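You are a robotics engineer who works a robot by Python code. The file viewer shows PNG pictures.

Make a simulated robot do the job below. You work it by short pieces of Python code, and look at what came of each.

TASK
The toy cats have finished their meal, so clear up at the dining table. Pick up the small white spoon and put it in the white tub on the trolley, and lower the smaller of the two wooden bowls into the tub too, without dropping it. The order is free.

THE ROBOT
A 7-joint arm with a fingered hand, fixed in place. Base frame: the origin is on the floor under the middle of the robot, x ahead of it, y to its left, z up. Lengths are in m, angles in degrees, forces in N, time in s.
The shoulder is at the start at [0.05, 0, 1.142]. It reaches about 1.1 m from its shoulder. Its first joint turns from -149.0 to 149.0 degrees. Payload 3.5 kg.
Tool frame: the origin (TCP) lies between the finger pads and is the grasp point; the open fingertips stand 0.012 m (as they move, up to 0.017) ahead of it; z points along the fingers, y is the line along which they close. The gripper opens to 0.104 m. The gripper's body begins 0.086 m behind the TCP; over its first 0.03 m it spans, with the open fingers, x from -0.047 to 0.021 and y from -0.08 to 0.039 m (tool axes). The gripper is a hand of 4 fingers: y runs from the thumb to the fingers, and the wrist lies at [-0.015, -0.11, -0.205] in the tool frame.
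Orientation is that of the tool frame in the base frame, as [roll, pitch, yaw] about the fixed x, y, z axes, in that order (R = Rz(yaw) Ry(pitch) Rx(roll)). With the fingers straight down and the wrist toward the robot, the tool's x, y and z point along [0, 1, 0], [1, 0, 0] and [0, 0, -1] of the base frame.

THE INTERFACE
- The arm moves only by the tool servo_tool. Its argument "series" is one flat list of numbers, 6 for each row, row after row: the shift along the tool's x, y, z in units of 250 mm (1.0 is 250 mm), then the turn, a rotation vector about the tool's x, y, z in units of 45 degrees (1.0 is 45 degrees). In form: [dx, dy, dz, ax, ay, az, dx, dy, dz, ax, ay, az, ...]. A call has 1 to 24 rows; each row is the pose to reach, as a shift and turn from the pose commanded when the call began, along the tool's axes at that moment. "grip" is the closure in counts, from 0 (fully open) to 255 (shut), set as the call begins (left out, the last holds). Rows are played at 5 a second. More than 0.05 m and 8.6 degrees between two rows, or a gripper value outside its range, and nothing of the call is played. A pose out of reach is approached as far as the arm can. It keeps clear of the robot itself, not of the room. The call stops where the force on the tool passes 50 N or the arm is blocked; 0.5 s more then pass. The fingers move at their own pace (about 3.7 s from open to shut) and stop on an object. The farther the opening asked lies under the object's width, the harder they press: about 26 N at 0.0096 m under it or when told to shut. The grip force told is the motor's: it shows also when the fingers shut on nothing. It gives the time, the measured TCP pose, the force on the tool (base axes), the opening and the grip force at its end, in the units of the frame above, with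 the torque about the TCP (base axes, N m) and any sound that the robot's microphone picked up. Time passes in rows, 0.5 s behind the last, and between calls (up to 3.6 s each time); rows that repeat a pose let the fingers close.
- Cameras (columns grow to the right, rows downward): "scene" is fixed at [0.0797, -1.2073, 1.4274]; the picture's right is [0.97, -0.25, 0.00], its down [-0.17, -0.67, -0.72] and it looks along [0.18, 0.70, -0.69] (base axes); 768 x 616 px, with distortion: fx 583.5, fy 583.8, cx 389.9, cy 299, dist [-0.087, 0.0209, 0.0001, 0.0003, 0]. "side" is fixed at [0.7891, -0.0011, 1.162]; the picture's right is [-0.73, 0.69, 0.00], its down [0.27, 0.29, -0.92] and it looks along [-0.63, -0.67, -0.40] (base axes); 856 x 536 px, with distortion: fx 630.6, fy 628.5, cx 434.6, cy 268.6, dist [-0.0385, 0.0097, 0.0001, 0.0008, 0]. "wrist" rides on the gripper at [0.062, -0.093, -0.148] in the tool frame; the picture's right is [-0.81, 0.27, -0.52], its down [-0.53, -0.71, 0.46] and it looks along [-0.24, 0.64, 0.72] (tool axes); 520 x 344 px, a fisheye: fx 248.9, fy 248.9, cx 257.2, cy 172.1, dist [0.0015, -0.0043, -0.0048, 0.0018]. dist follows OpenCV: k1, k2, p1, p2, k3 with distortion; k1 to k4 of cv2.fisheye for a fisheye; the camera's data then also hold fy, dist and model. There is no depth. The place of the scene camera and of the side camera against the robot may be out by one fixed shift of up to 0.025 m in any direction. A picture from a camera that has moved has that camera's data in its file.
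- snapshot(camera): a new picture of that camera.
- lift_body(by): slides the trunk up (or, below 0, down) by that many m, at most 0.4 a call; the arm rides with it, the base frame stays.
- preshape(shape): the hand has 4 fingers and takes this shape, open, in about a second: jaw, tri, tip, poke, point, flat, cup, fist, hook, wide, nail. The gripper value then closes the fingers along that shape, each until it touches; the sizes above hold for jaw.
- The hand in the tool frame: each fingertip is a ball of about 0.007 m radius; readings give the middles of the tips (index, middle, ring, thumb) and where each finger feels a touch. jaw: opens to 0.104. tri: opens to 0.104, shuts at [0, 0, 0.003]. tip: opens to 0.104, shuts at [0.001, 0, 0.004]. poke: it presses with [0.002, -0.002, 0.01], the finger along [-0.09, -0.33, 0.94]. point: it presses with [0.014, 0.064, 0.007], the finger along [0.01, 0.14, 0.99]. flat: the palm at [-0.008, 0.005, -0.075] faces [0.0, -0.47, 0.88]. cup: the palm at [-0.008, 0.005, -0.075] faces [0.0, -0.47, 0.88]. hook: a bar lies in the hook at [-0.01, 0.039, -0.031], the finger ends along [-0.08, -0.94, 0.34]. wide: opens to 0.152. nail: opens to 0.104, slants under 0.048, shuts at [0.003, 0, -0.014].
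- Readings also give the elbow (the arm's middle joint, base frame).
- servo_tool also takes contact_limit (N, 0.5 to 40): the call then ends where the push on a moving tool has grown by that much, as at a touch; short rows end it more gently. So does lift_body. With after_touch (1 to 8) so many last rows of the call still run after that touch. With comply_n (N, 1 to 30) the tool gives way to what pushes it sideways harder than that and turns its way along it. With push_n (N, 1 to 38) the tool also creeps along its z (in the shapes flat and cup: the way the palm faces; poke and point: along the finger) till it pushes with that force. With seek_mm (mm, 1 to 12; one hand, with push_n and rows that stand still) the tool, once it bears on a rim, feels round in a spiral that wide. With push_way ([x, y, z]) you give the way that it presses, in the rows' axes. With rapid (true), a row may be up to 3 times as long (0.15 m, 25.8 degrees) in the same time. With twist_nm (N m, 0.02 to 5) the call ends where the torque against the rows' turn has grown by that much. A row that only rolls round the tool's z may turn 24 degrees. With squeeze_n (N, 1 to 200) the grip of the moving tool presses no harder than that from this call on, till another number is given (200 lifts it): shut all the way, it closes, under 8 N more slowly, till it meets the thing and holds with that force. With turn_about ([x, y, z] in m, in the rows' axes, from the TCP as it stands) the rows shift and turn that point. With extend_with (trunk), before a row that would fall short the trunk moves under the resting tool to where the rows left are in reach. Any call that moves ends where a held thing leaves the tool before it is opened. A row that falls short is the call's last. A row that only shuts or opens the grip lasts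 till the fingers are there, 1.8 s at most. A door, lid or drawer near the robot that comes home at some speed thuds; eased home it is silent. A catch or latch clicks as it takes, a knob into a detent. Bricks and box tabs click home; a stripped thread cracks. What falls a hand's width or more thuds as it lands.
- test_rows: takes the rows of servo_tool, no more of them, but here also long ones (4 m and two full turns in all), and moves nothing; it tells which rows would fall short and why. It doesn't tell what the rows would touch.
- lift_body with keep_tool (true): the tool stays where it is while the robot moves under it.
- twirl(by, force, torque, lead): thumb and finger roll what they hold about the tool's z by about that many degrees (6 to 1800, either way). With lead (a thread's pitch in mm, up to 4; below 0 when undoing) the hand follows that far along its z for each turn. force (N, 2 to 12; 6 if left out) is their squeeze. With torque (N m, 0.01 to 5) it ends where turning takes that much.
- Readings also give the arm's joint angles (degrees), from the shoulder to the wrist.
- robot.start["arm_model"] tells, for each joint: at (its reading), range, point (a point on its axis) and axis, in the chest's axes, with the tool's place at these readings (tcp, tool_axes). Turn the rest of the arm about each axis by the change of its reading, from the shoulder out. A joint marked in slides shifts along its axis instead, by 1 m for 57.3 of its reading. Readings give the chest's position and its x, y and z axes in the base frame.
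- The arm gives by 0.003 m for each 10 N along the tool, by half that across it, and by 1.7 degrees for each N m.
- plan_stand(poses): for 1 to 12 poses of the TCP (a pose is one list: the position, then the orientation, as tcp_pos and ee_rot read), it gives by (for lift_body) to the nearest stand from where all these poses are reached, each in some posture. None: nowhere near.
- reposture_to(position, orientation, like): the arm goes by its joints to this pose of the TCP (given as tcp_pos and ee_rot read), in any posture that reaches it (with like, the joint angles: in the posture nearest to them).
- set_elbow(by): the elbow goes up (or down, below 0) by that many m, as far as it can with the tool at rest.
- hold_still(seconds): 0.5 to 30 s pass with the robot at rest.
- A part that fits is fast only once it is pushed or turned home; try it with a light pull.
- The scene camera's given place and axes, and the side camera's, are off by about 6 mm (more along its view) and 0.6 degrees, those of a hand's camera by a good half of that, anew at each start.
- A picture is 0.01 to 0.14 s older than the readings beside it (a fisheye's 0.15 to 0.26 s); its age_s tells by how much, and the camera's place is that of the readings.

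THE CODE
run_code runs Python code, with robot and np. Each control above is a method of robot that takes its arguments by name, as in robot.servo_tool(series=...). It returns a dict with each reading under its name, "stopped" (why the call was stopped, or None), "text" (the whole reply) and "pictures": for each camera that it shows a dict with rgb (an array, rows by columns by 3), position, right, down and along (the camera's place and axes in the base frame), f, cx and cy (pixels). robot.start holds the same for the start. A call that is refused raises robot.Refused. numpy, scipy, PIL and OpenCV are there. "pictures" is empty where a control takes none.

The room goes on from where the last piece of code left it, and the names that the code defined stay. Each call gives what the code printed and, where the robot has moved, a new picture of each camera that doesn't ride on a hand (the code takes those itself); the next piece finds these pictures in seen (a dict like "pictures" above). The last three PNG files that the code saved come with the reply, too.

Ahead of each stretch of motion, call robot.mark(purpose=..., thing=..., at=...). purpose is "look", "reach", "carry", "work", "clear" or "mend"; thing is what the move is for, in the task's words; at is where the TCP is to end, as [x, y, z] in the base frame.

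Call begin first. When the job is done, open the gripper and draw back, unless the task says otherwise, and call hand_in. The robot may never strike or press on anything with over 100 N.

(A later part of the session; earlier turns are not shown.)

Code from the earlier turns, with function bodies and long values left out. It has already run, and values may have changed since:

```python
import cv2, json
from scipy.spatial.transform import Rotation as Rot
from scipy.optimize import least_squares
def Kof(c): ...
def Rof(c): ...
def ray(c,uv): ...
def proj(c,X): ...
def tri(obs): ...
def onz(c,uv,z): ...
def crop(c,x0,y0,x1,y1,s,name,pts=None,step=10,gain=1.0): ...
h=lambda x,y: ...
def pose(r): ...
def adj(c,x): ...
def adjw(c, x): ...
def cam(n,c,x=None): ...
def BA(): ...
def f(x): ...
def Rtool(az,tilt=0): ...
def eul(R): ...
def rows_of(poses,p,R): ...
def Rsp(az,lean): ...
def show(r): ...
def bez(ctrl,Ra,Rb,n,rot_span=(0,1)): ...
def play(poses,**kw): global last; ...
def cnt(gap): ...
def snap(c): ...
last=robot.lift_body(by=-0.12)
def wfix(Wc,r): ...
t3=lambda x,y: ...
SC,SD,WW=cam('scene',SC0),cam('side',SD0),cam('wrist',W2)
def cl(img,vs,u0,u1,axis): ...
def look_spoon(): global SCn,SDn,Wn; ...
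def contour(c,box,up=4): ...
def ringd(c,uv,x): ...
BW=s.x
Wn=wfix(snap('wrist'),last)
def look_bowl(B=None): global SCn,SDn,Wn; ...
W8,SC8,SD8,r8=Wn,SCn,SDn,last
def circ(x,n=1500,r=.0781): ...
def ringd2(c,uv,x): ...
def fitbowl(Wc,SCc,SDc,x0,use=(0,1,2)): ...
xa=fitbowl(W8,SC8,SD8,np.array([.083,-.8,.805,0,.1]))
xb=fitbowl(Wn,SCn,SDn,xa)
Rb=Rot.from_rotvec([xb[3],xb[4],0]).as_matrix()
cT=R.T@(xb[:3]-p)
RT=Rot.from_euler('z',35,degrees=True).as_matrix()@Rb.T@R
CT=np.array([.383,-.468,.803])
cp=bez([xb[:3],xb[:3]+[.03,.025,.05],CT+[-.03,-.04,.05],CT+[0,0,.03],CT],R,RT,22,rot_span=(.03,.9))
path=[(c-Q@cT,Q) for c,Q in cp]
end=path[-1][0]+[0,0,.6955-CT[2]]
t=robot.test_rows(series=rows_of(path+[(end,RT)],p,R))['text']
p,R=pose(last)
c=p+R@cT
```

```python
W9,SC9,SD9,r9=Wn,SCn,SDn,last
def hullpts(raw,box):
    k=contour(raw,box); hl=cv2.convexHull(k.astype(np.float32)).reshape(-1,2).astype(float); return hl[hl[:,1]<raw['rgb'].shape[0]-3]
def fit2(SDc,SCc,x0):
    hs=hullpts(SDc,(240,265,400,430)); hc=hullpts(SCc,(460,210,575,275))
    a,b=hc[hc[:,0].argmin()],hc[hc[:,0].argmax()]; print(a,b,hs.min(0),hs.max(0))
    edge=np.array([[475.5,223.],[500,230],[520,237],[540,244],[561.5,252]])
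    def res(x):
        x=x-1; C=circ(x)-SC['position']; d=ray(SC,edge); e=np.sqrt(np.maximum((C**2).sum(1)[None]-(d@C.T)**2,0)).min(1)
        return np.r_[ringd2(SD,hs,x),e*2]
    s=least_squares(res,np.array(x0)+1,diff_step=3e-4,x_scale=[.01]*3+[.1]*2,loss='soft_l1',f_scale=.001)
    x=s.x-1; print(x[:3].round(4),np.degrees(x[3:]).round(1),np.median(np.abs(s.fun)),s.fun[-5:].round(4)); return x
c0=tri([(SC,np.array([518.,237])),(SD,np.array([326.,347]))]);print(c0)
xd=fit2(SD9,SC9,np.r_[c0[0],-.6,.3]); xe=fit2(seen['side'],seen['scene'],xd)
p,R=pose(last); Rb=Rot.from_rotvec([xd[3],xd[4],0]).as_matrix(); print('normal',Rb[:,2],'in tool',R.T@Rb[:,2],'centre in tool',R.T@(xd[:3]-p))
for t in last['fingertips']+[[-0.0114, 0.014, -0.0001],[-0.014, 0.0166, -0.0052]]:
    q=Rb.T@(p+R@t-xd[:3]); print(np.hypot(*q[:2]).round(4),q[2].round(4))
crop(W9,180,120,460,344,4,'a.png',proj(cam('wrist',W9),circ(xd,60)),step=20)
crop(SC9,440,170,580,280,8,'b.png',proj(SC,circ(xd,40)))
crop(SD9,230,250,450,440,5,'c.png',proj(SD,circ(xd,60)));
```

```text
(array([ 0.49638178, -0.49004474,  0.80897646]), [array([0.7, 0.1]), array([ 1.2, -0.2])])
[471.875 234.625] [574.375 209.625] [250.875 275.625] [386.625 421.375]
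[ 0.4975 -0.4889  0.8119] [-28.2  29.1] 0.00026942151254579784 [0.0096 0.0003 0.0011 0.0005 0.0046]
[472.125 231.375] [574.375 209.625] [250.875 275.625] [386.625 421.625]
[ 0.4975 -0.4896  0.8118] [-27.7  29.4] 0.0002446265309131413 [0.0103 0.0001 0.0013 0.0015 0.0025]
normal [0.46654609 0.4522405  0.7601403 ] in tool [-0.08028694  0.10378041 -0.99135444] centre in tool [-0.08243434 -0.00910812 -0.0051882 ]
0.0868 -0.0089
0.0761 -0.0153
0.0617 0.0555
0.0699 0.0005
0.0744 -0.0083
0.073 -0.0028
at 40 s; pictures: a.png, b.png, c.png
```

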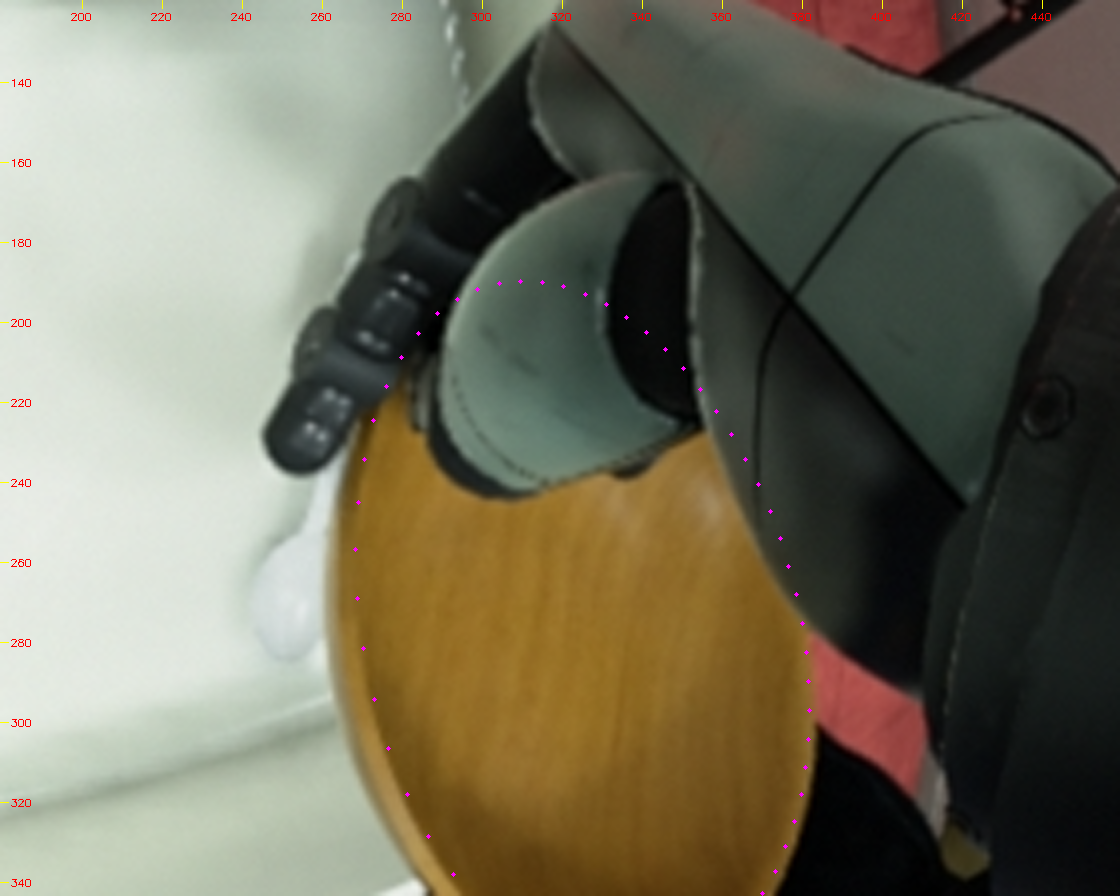

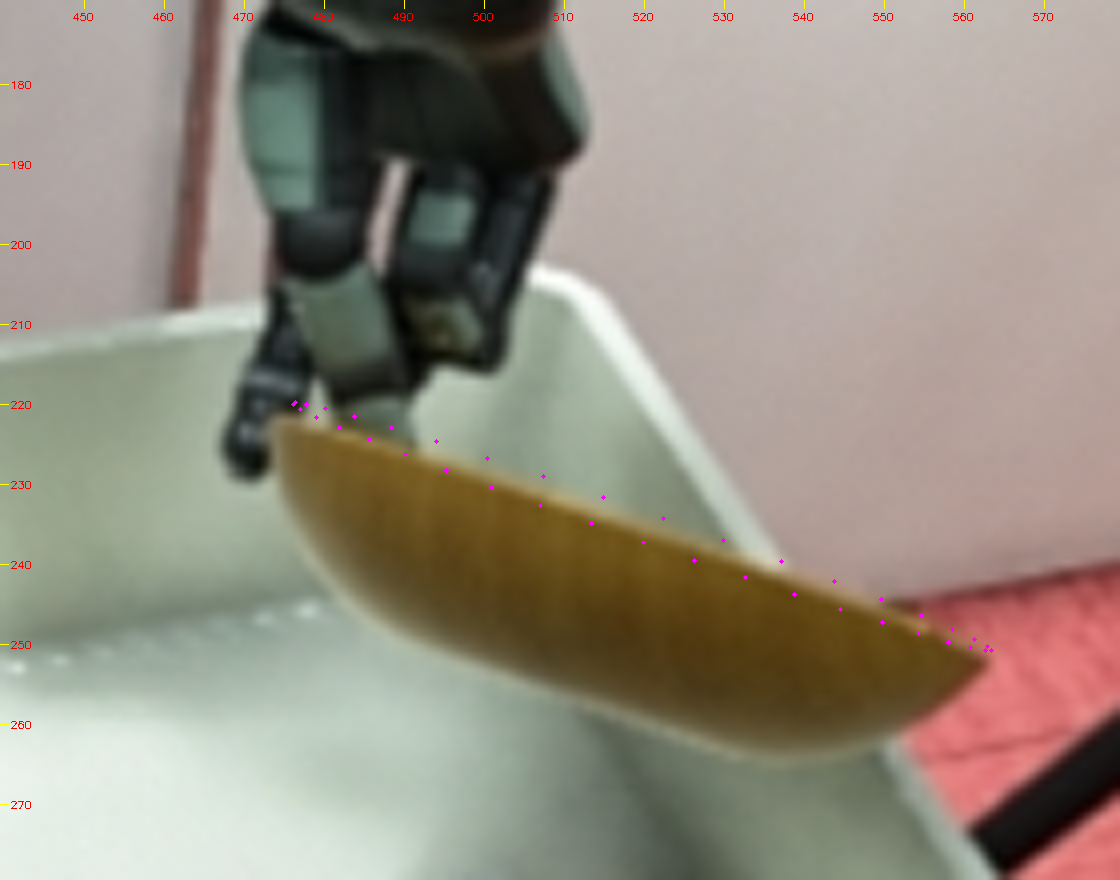

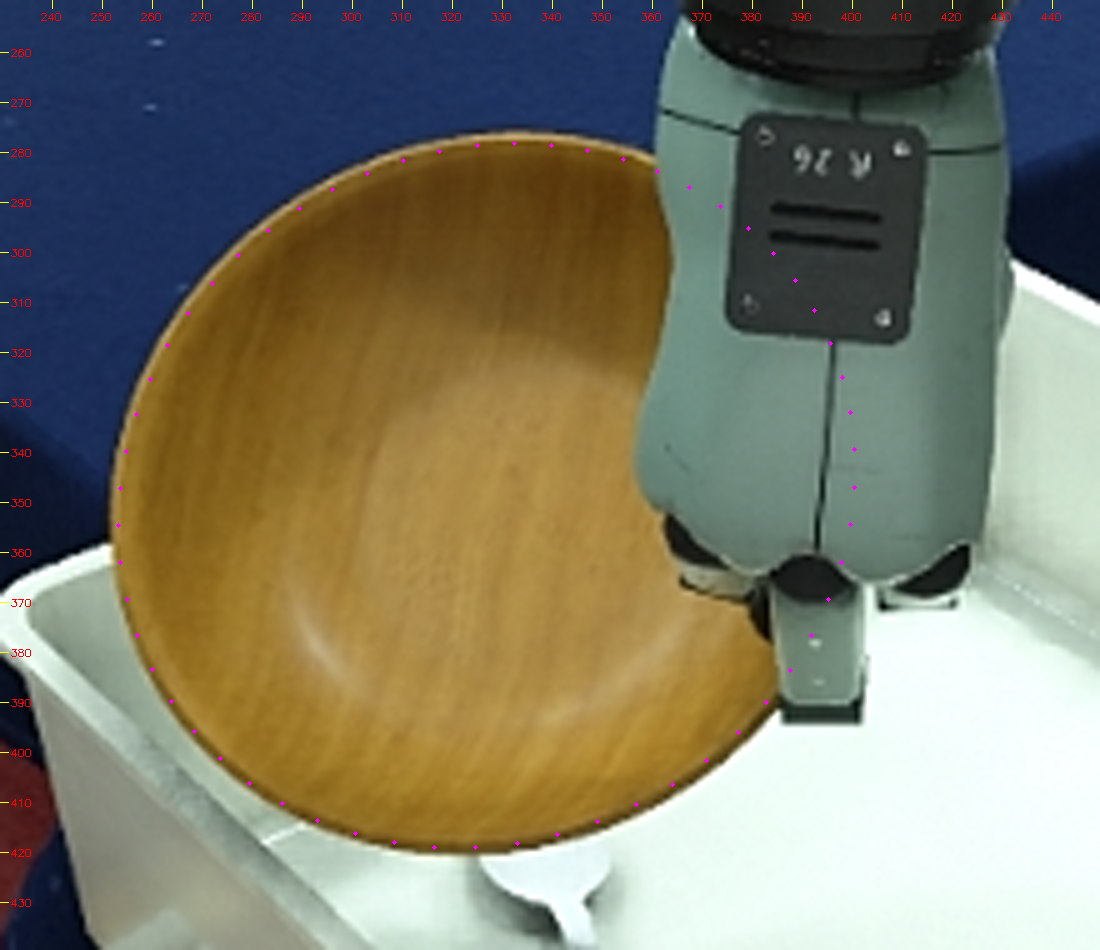

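```python
SDx,SCx=snap('side'),snap('scene'); xf=fit2(SDx,SCx,xd)
assert np.linalg.norm(xf[:3]-xd[:3])<.004, 'bowl has moved'
p,R=pose(last); c0=xf[:3]+[-.002,-.002,-.0025]; Rb=Rot.from_rotvec([xf[3]+np.radians(-1),xf[4],0]).as_matrix()
cT=R.T@(c0-p); RbT=R.T@Rb
RT=Rot.from_euler('z',-20,degrees=True).as_matrix()@Rb.T@R
CT=np.array([.400,-.460,.7035])
cp=bez([c0,c0+[-.06,.02,0],CT+[0,0,.07],CT],R,RT,12,rot_span=(0,.85))
path=[(c-Q@cT,Q) for c,Q in cp]
th=np.linspace(0,2*np.pi,72)
cloud=np.vstack([np.c_[r*np.cos(th),r*np.sin(th),0*th+z] for r,z in [(.081,0),(.075,-.009),(.066,-.02),(.055,-.029),(.042,-.0355)]])@RbT.T+cT
hand=np.array([[x,y,z] for x in (-.047,.024) for y,z in [(.02,.01),(.05,-.03),(.045,-.086),(-.02,.005),(-.05,-.06),(-.08,-.1)]]+[[.08,-.1,-.13]])
def clr(X):
    m=np.minimum.reduce([X[:,0]-.282,.552-X[:,0],X[:,1]+.594,-.32-X[:,1]]); return np.maximum(m,X[:,2]-.75).min().round(3),X[:,2].min().round(3)
cl_=[(clr(q+cloud@Q.T),clr(q+hand@Q.T)) for q,Q in path]; print(np.array(cl_).reshape(-1,4))
end=path[-1][0]+[0,0,-.008]
t=robot.test_rows(series=rows_of(path+[(end,RT)],p,R))['text'];print(t,end)
assert 'every row' in t and min(min(a[0],b[0]) for a,b in cl_)>.006
robot.mark(purpose='mend',thing='smaller wooden bowl',at=[float(v) for v in end])
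play(path)
if last['stopped'] is None and last['contact_force'][2]<1.0:
    p,R=pose(last)
    play([(p+[0,0,-d],R) for d in (.003,.005,.007,.009)],contact_limit=1.2)
p,R=pose(last); c=p+R@cT
look_bowl(np.r_[c,.0781])
```

```text
[472.125 232.125] [574.375 209.625] [250.625 275.625] [386.625 421.625]
[ 0.4975 -0.4896  0.8118] [-27.8  29.4] 0.00025318022348488987 [0.0102 0.0001 0.0013 0.0015 0.0026]
[[0.007 0.751 0.046 0.773]
 [0.01  0.752 0.046 0.773]
 [0.015 0.752 0.043 0.772]
 [0.022 0.751 0.044 0.769]
 [0.035 0.745 0.042 0.762]
 [0.047 0.735 0.036 0.752]
 [0.05  0.721 0.026 0.738]
 [0.042 0.706 0.018 0.725]
 [0.039 0.692 0.018 0.712]
 [0.037 0.679 0.018 0.699]
 [0.037 0.671 0.018 0.691]
 [0.037 0.668 0.018 0.688]]
every row is in reach
fingertips at the last pose, as now bent (base frame): [[0.366, -0.379, 0.69], [0.393, -0.383, 0.685], [0.375, -0.402, 0.755], [0.397, -0.389, 0.7]] [ 0.37962145 -0.37947037  0.68921789]
time: 42.7
tcp_pos: [0.378, -0.3805, 0.696]
ee_rot: [173.3, 4.1, 111.3]
contact_force: [-0.4, 0.6, -1.6]
ft_torque: [0.1, 0.0, 0.03]
finger_gap: 0.0
gripper_force: 25.7
shape: tri
fingertips: [[0.0048, -0.0104, -0.0034], [-0.0087, 0.0121, 0.0065], [-0.0254, -0.0039, -0.0652], [-0.0175, 0.0141, -0.0078]]
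touch: [-, [-0.0107, 0.0149, -0.0001], -, [-0.0137, 0.016, -0.0049]]
joint angles: [64.5, 74.4, 2.7, 2.7, 45.7, -72.9, -101.0]
elbow: [0.2121, -0.3421, 0.9156]
joints allow a turn about the tool's z of: [50.0, -90.0]
trunk travel left (down, up): [-0.507, 0.203]
chest position: [-0.0012, -0.0003, 1.0208]
chest axes: [[1.0, 0.0, 0.0007], [0.0, 1.0, 0.0003], [-0.0007, -0.0003, 1.0]]
time: 44.0
tcp_pos: [0.3776, -0.3805, 0.6887]
ee_rot: [173.4, 4.2, 111.3]
contact_force: [0.8, 0.1, -0.4]
ft_torque: [0.03, 0.02, -0.01]
finger_gap: 0.0
gripper_force: 26.3
shape: tri
fingertips: [[0.0048, -0.0104, -0.0034], [-0.0087, 0.0121, 0.0065], [-0.0254, -0.0039, -0.0652], [-0.0175, 0.0141, -0.0078]]
touch: [-, [-0.0109, 0.0148, -0.0004], -, [-0.0142, 0.0155, -0.0048]]
joint angles: [64.5, 73.4, 2.8, 2.7, 45.9, -72.3, -101.7]
elbow: [0.2129, -0.3434, 0.9072]
joints allow a turn about the tool's z of: [50.0, -90.0]
trunk travel left (down, up): [-0.507, 0.203]
chest position: [-0.0012, -0.0003, 1.0208]
chest axes: [[1.0, 0.0, 0.0008], [0.0, 1.0, 0.0003], [-0.0008, -0.0003, 1.0]]
at 44 s; pictures: scene, side, a.png, b.png, c.png
```

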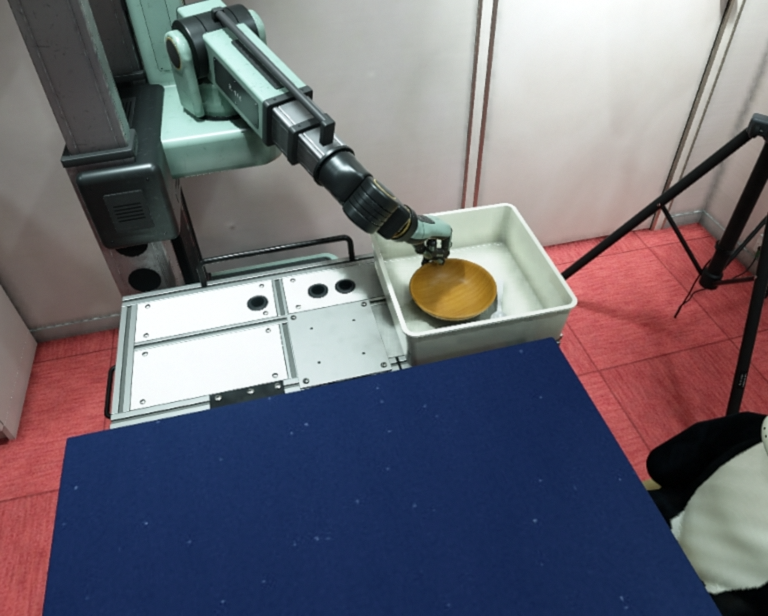

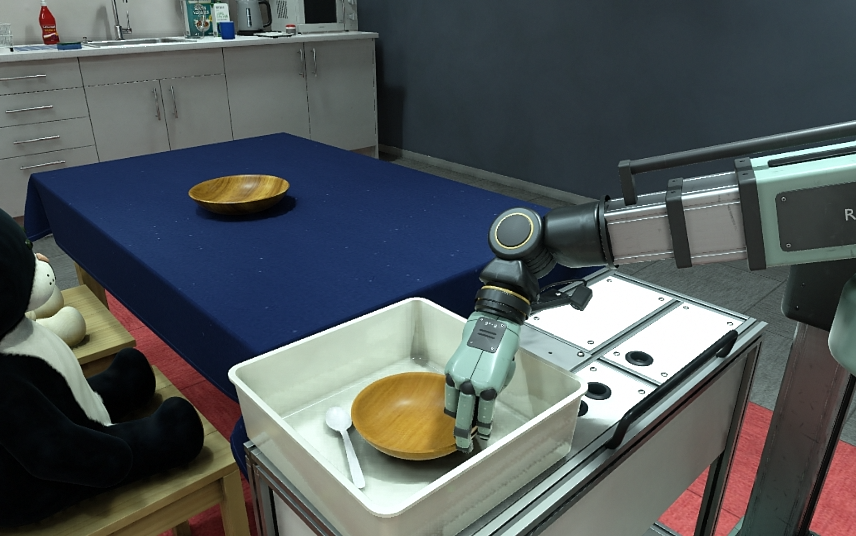

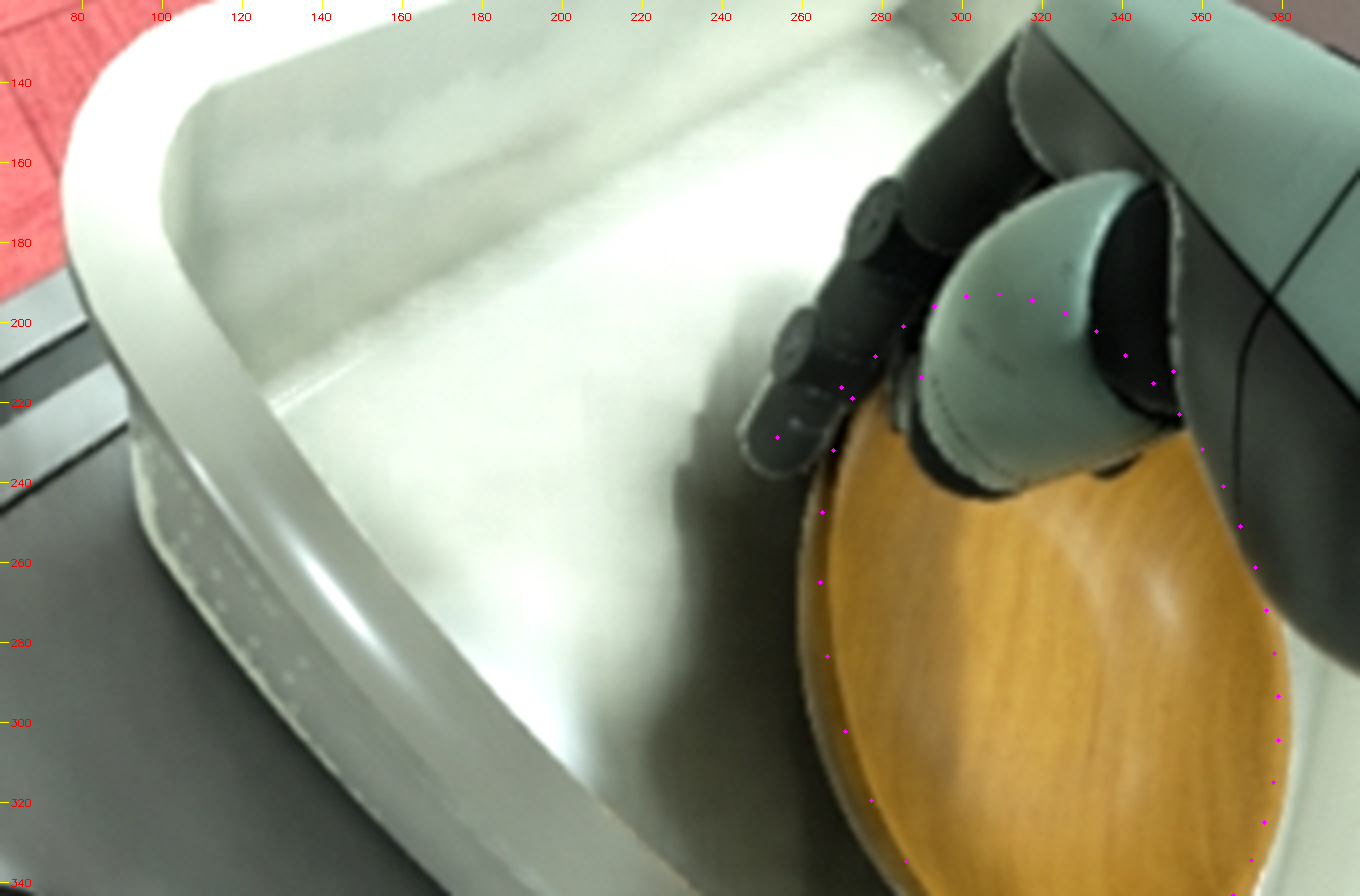

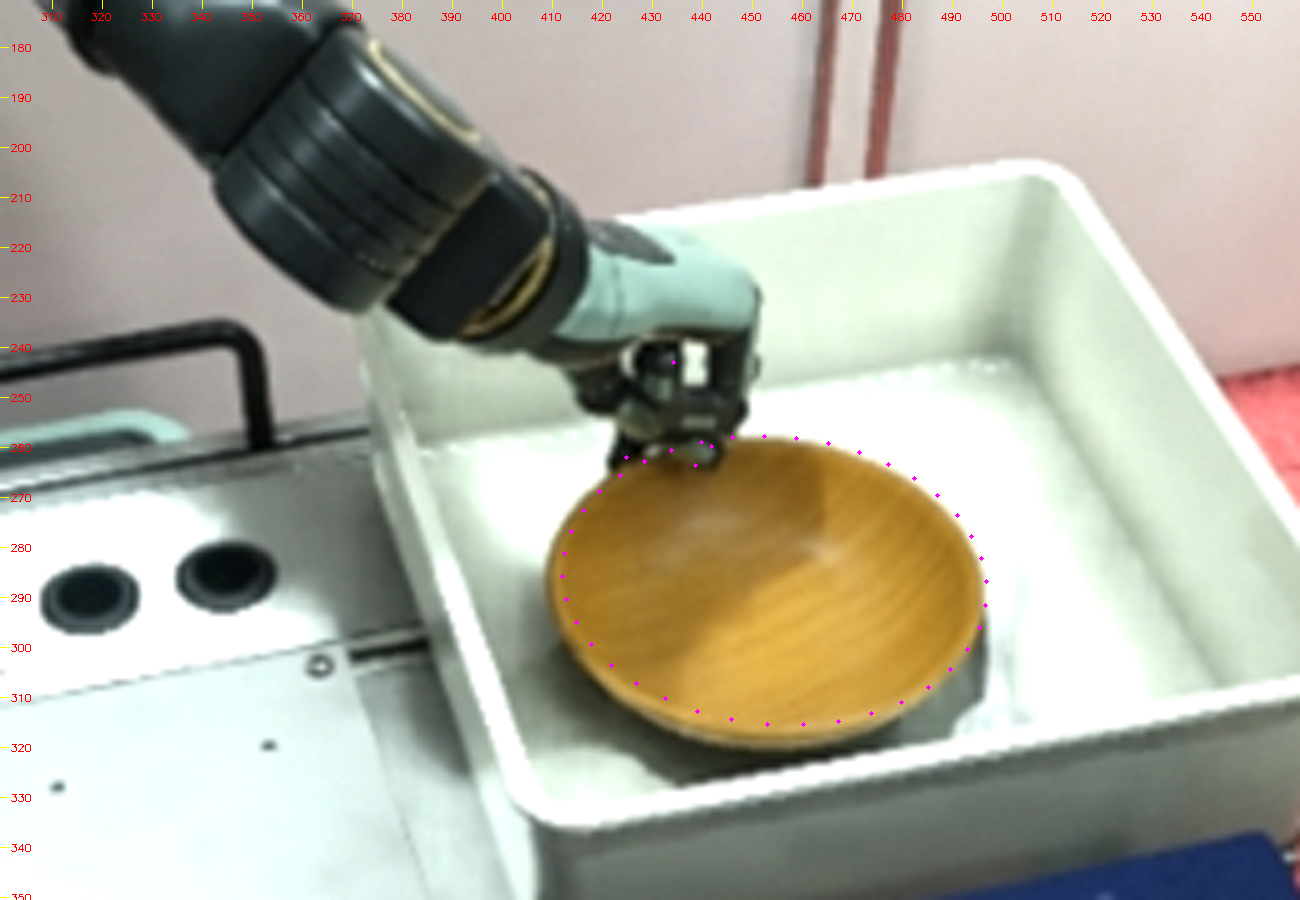

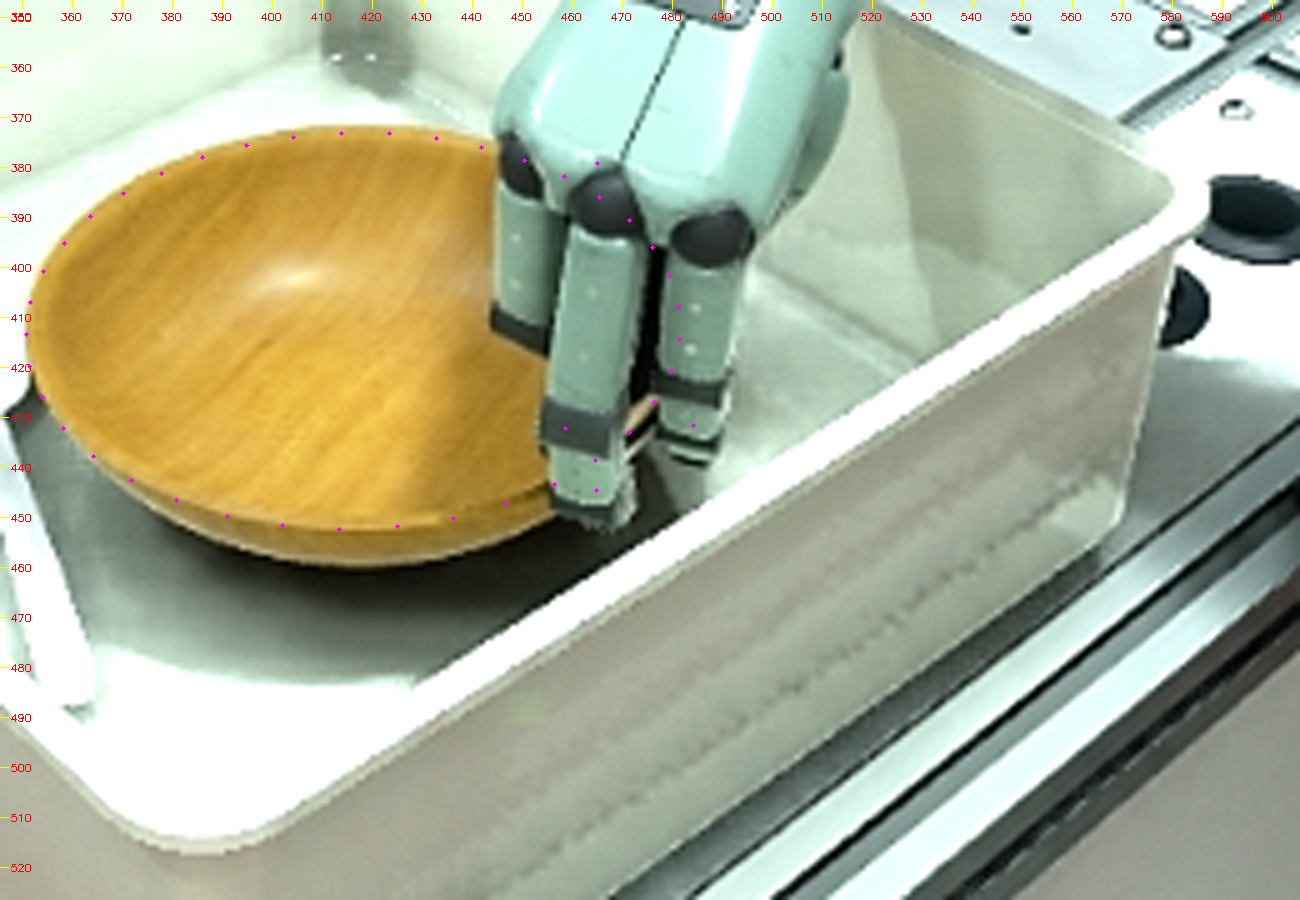

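```python
def contour(c,box,up=4):
    x0,y0,x1,y1=box; im=cv2.resize(c['rgb'][y0:y1,x0:x1].astype(np.float32),None,fx=up,fy=up,interpolation=cv2.INTER_CUBIC)
    m=((im[...,0]>70)&(im[...,0]-im[...,2]>45)&(im[...,1]-im[...,2]>25)).astype(np.uint8)
    k=max(cv2.findContours(m,cv2.RETR_EXTERNAL,cv2.CHAIN_APPROX_NONE)[0],key=cv2.contourArea).reshape(-1,2)
    return (k+.5)/up-.5+[x0,y0]
xg=fitbowl(Wn,SCn,SDn,np.r_[c,0,0],use=(1,2))
u0,v0=proj(SD,p).astype(int)-[130,90]
rim=np.array([(27,320),(60,245),(130,187),(230,143),(350,126),(470,135),(650,400),(540,487),(440,521),(340,529),(230,515),(130,478),(60,415)])/5-.5+[u0,v0]
s=least_squares(lambda x:ringd2(SD,rim,x-1)+.001,np.r_[c,0,0]+1,diff_step=3e-4,x_scale=[.01]*3+[.1]*2); print((s.x[:3]-1).round(4),np.degrees(s.x[3:]-1).round(1),s.fun.std())
```

```text
centre [ 0.3939 -0.4631  0.6928] tilt [-0.1 -1.3] res 0.00021
[ 0.3867 -0.4739  0.6834] [-0.2  0.7] 0.00032373602622669153
at 44 s; pictures: none, as the robot has not moved
```

```python
p,R=pose(last); rad=p+R@[-.012,.015,0]-xg[:3]; rad[2]=0; rad/=np.linalg.norm(rad); print(rad)
q=p+rad*.005+[0,0,.008]
robot.mark(purpose='clear',thing='smaller wooden bowl',at=[float(v) for v in q])
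play([(p+(q-p)*a,R) for a in (.4,.75,.92,1.)],grip=cnt(.028))
look_bowl(np.r_[xg[:3],.0781])
```

```text
[0.02480726 0.99969225 0.        ]
time: 45.4
tcp_pos: [0.3796, -0.3748, 0.6966]
ee_rot: [173.4, 4.5, 111.3]
contact_force: [0.8, 0.8, 2.2]
ft_torque: [0.0, -0.04, 0.07]
finger_gap: 0.0262
gripper_force: 16.2
shape: tri
fingertips: [[0.0074, 0.0112, 0.0012], [-0.009, 0.0206, 0.0025], [-0.0244, -0.0071, -0.0584], [-0.0003, -0.0067, -0.0009]]
touch: [-, [-0.0102, 0.0169, 0.0074], -, [0.0042, -0.0062, 0.006]]
joint angles: [64.1, 74.2, 2.6, 2.5, 45.7, -72.5, -101.1]
elbow: [0.2131, -0.3382, 0.9142]
joints allow a turn about the tool's z of: [50.0, -90.0]
trunk travel left (down, up): [-0.507, 0.203]
chest position: [-0.0011, -0.0001, 1.0209]
chest axes: [[1.0, 0.0, 0.0007], [0.0, 1.0, 0.0001], [-0.0007, -0.0001, 1.0]]
at 45 s; pictures: scene, side, a.png, b.png, c.png
```

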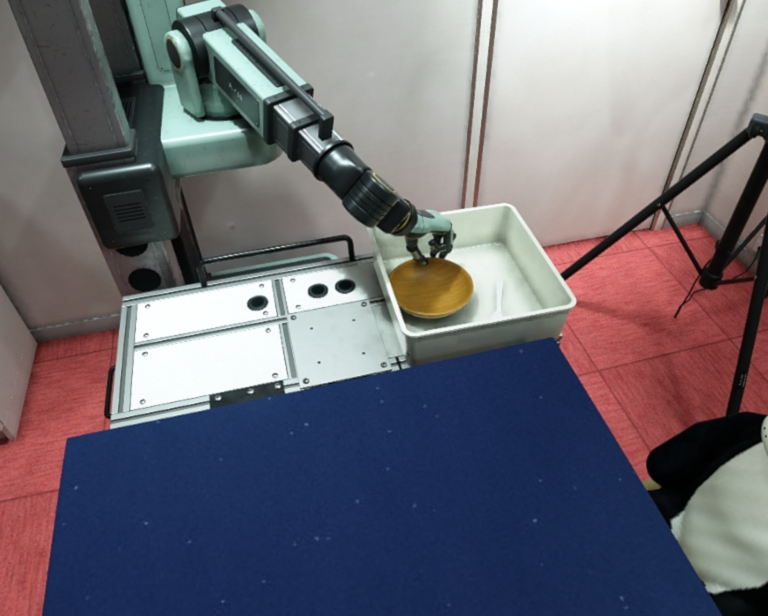

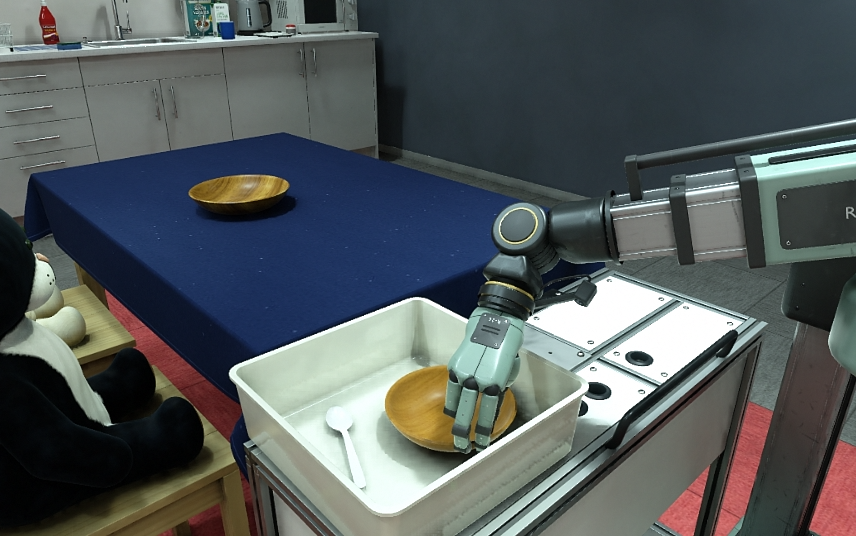

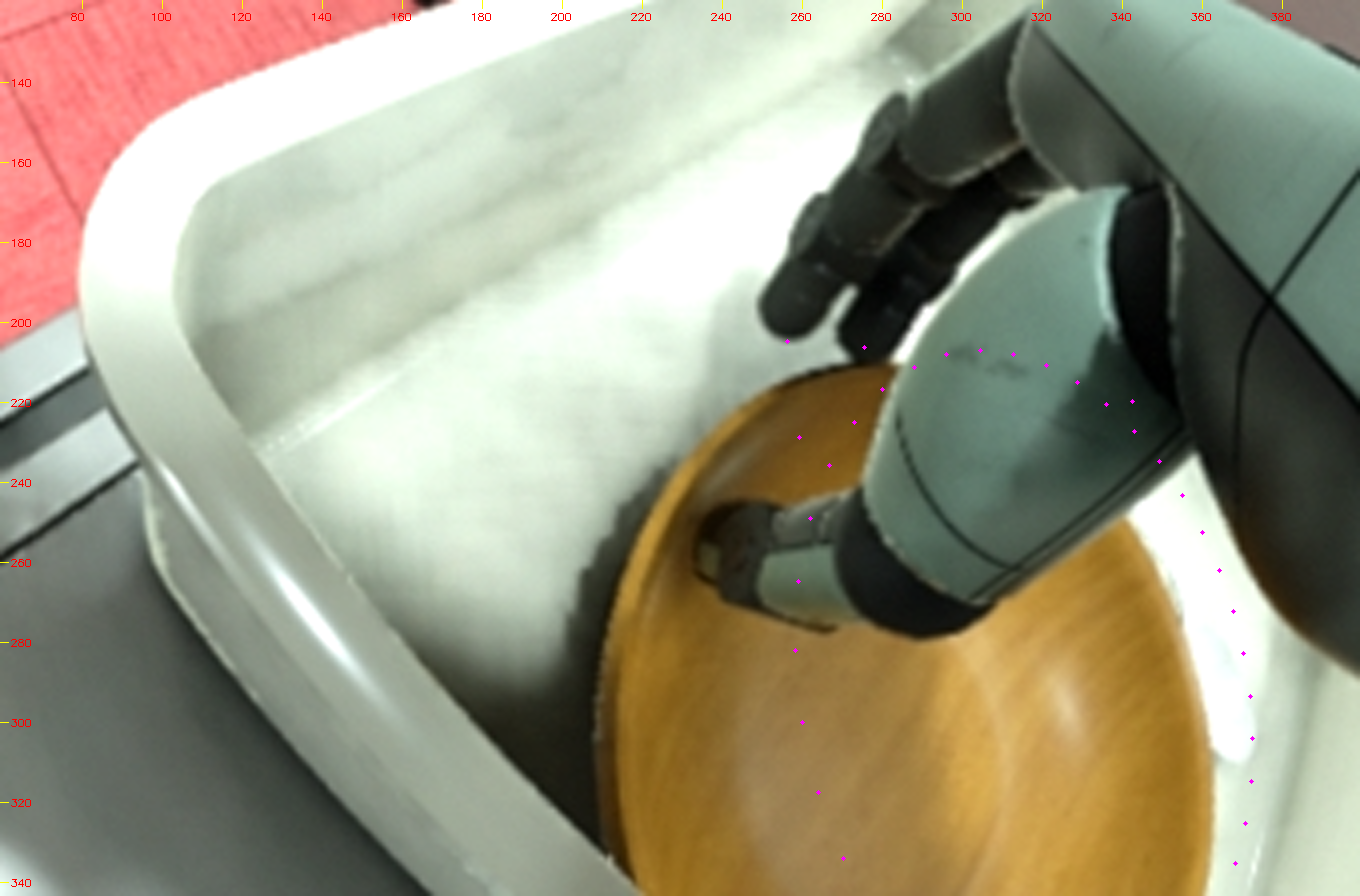

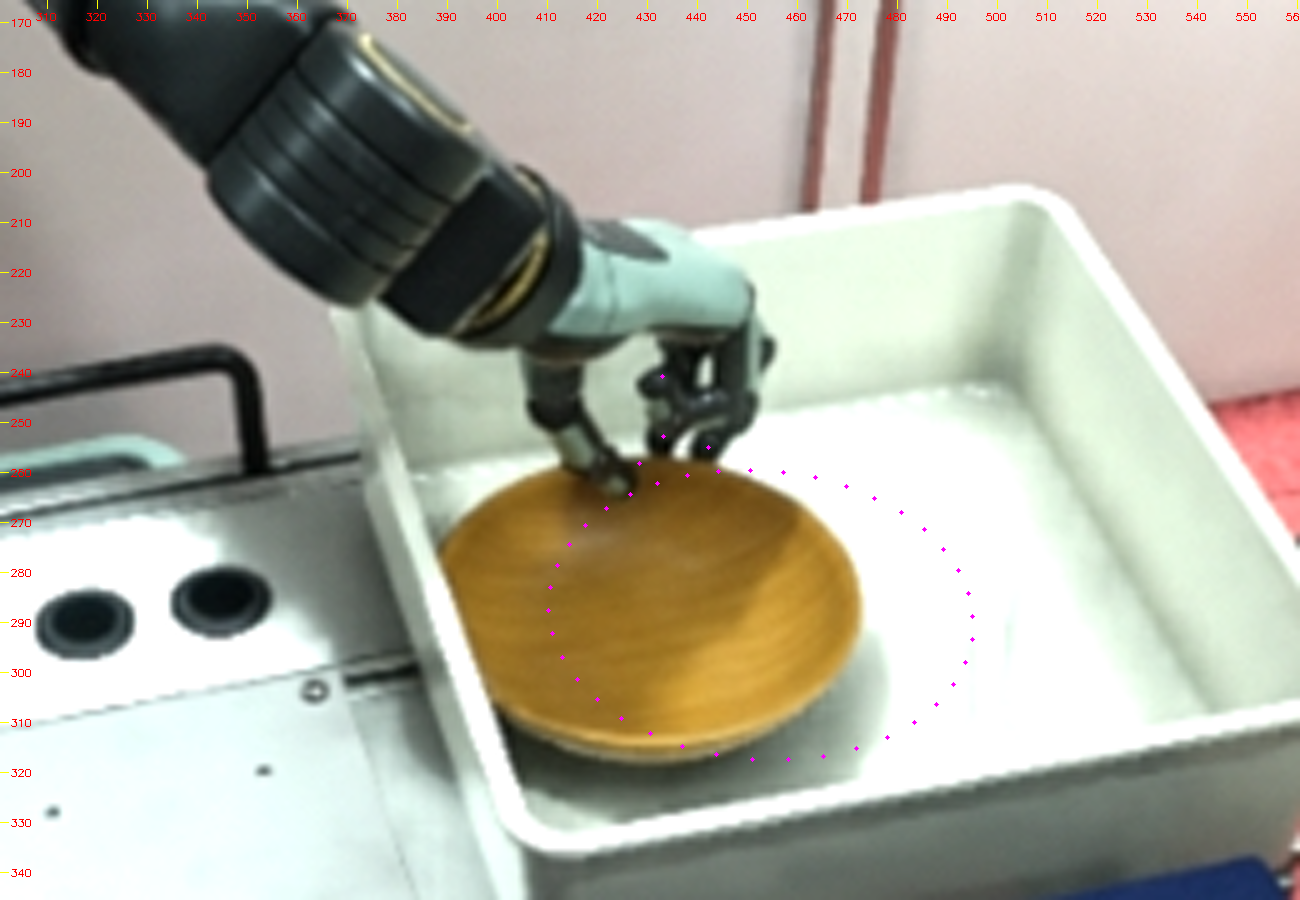

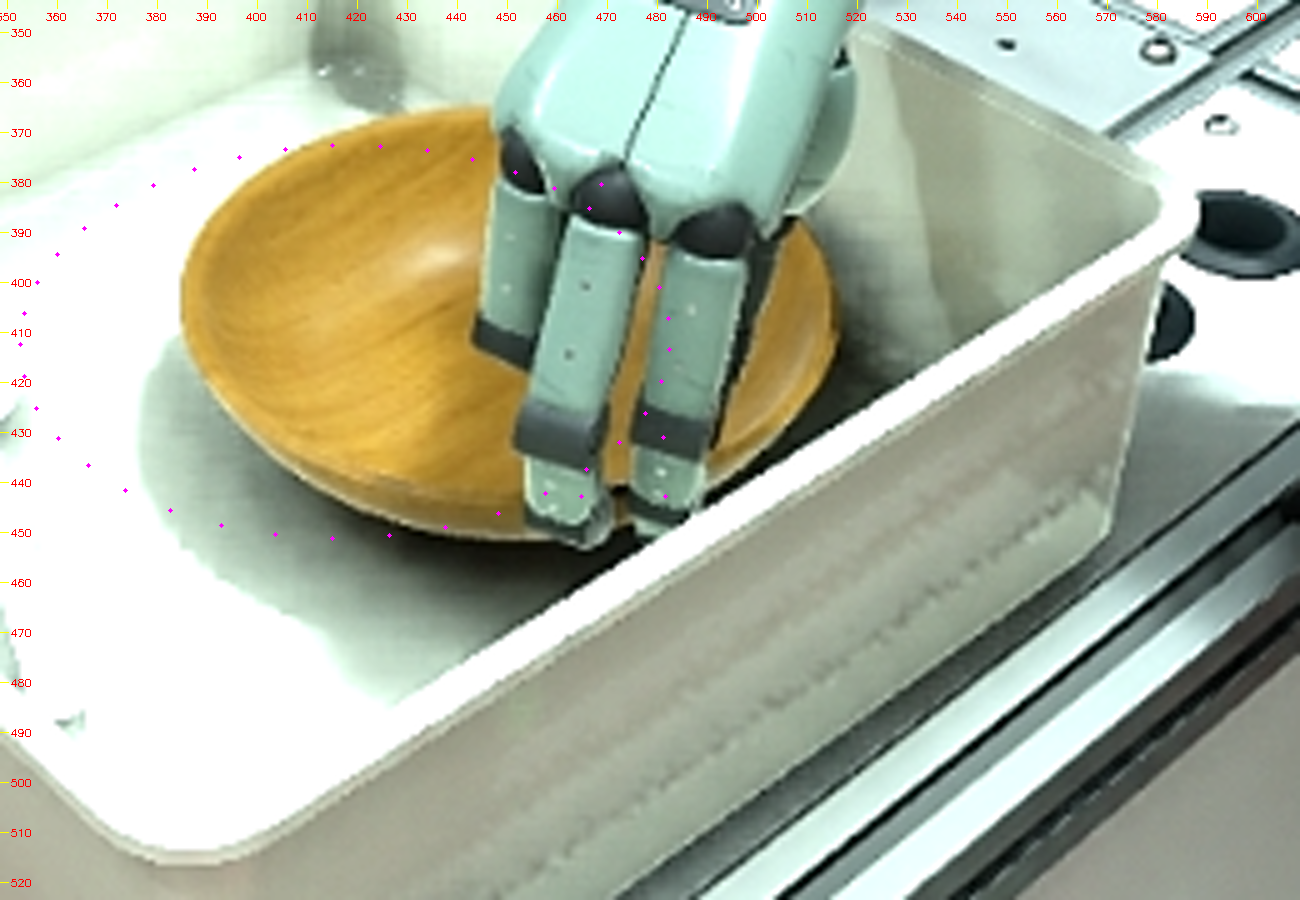

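```python
p,R=pose(last); q=p+[.012,.003,.065]; E=np.array([.385,-.42,.92])
robot.mark(purpose='clear',thing='smaller wooden bowl',at=[float(v) for v in E])
play(bez([p,p+[.005,.002,.02],q],R,R,7))
if last['stopped'] is None and 'touch' not in last['text']:
    p,R=pose(last)
    play(bez([p,p+[0,0,.08],E],R,R,12),grip=0)
Wn=wfix(snap('wrist'),last); SCn=snap('scene'); SDn=snap('side')
crop(Wn,0,0,520,344,2,'a.png',step=20); crop(SCn,350,180,600,370,4,'b.png',step=20); crop(SDn,215,280,605,536,3,'c.png',step=20);
```

```text
time: 46.6
tcp_pos: [0.3845, -0.372, 0.7311]
ee_rot: [173.5, 4.5, 111.3]
contact_force: [-0.6, 0.0, 0.3]
ft_torque: [-0.01, 0.01, 0.02]
finger_gap: 0.0271
gripper_force: 0.0
shape: tri
fingertips: [[0.0088, 0.0206, 0.0034], [-0.0085, 0.0203, 0.0039], [-0.025, -0.0072, -0.056], [-0.0001, -0.0222, 0.0034]]
joint angles: [63.3, 78.3, 2.4, 2.3, 44.8, -74.7, -97.3]
elbow: [0.2158, -0.3343, 0.9439]
joints allow a turn about the tool's z of: [40.0, -100.0]
trunk travel left (down, up): [-0.507, 0.203]
chest position: [-0.0012, -0.0002, 1.0208]
chest axes: [[1.0, 0.0, 0.0008], [0.0, 1.0, 0.0002], [-0.0008, -0.0002, 1.0]]
stopped in row 4: the held thing left the tool; the commanded pose is now the measured one
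at 47 s; pictures: scene, side, a.png, b.png, c.png
```

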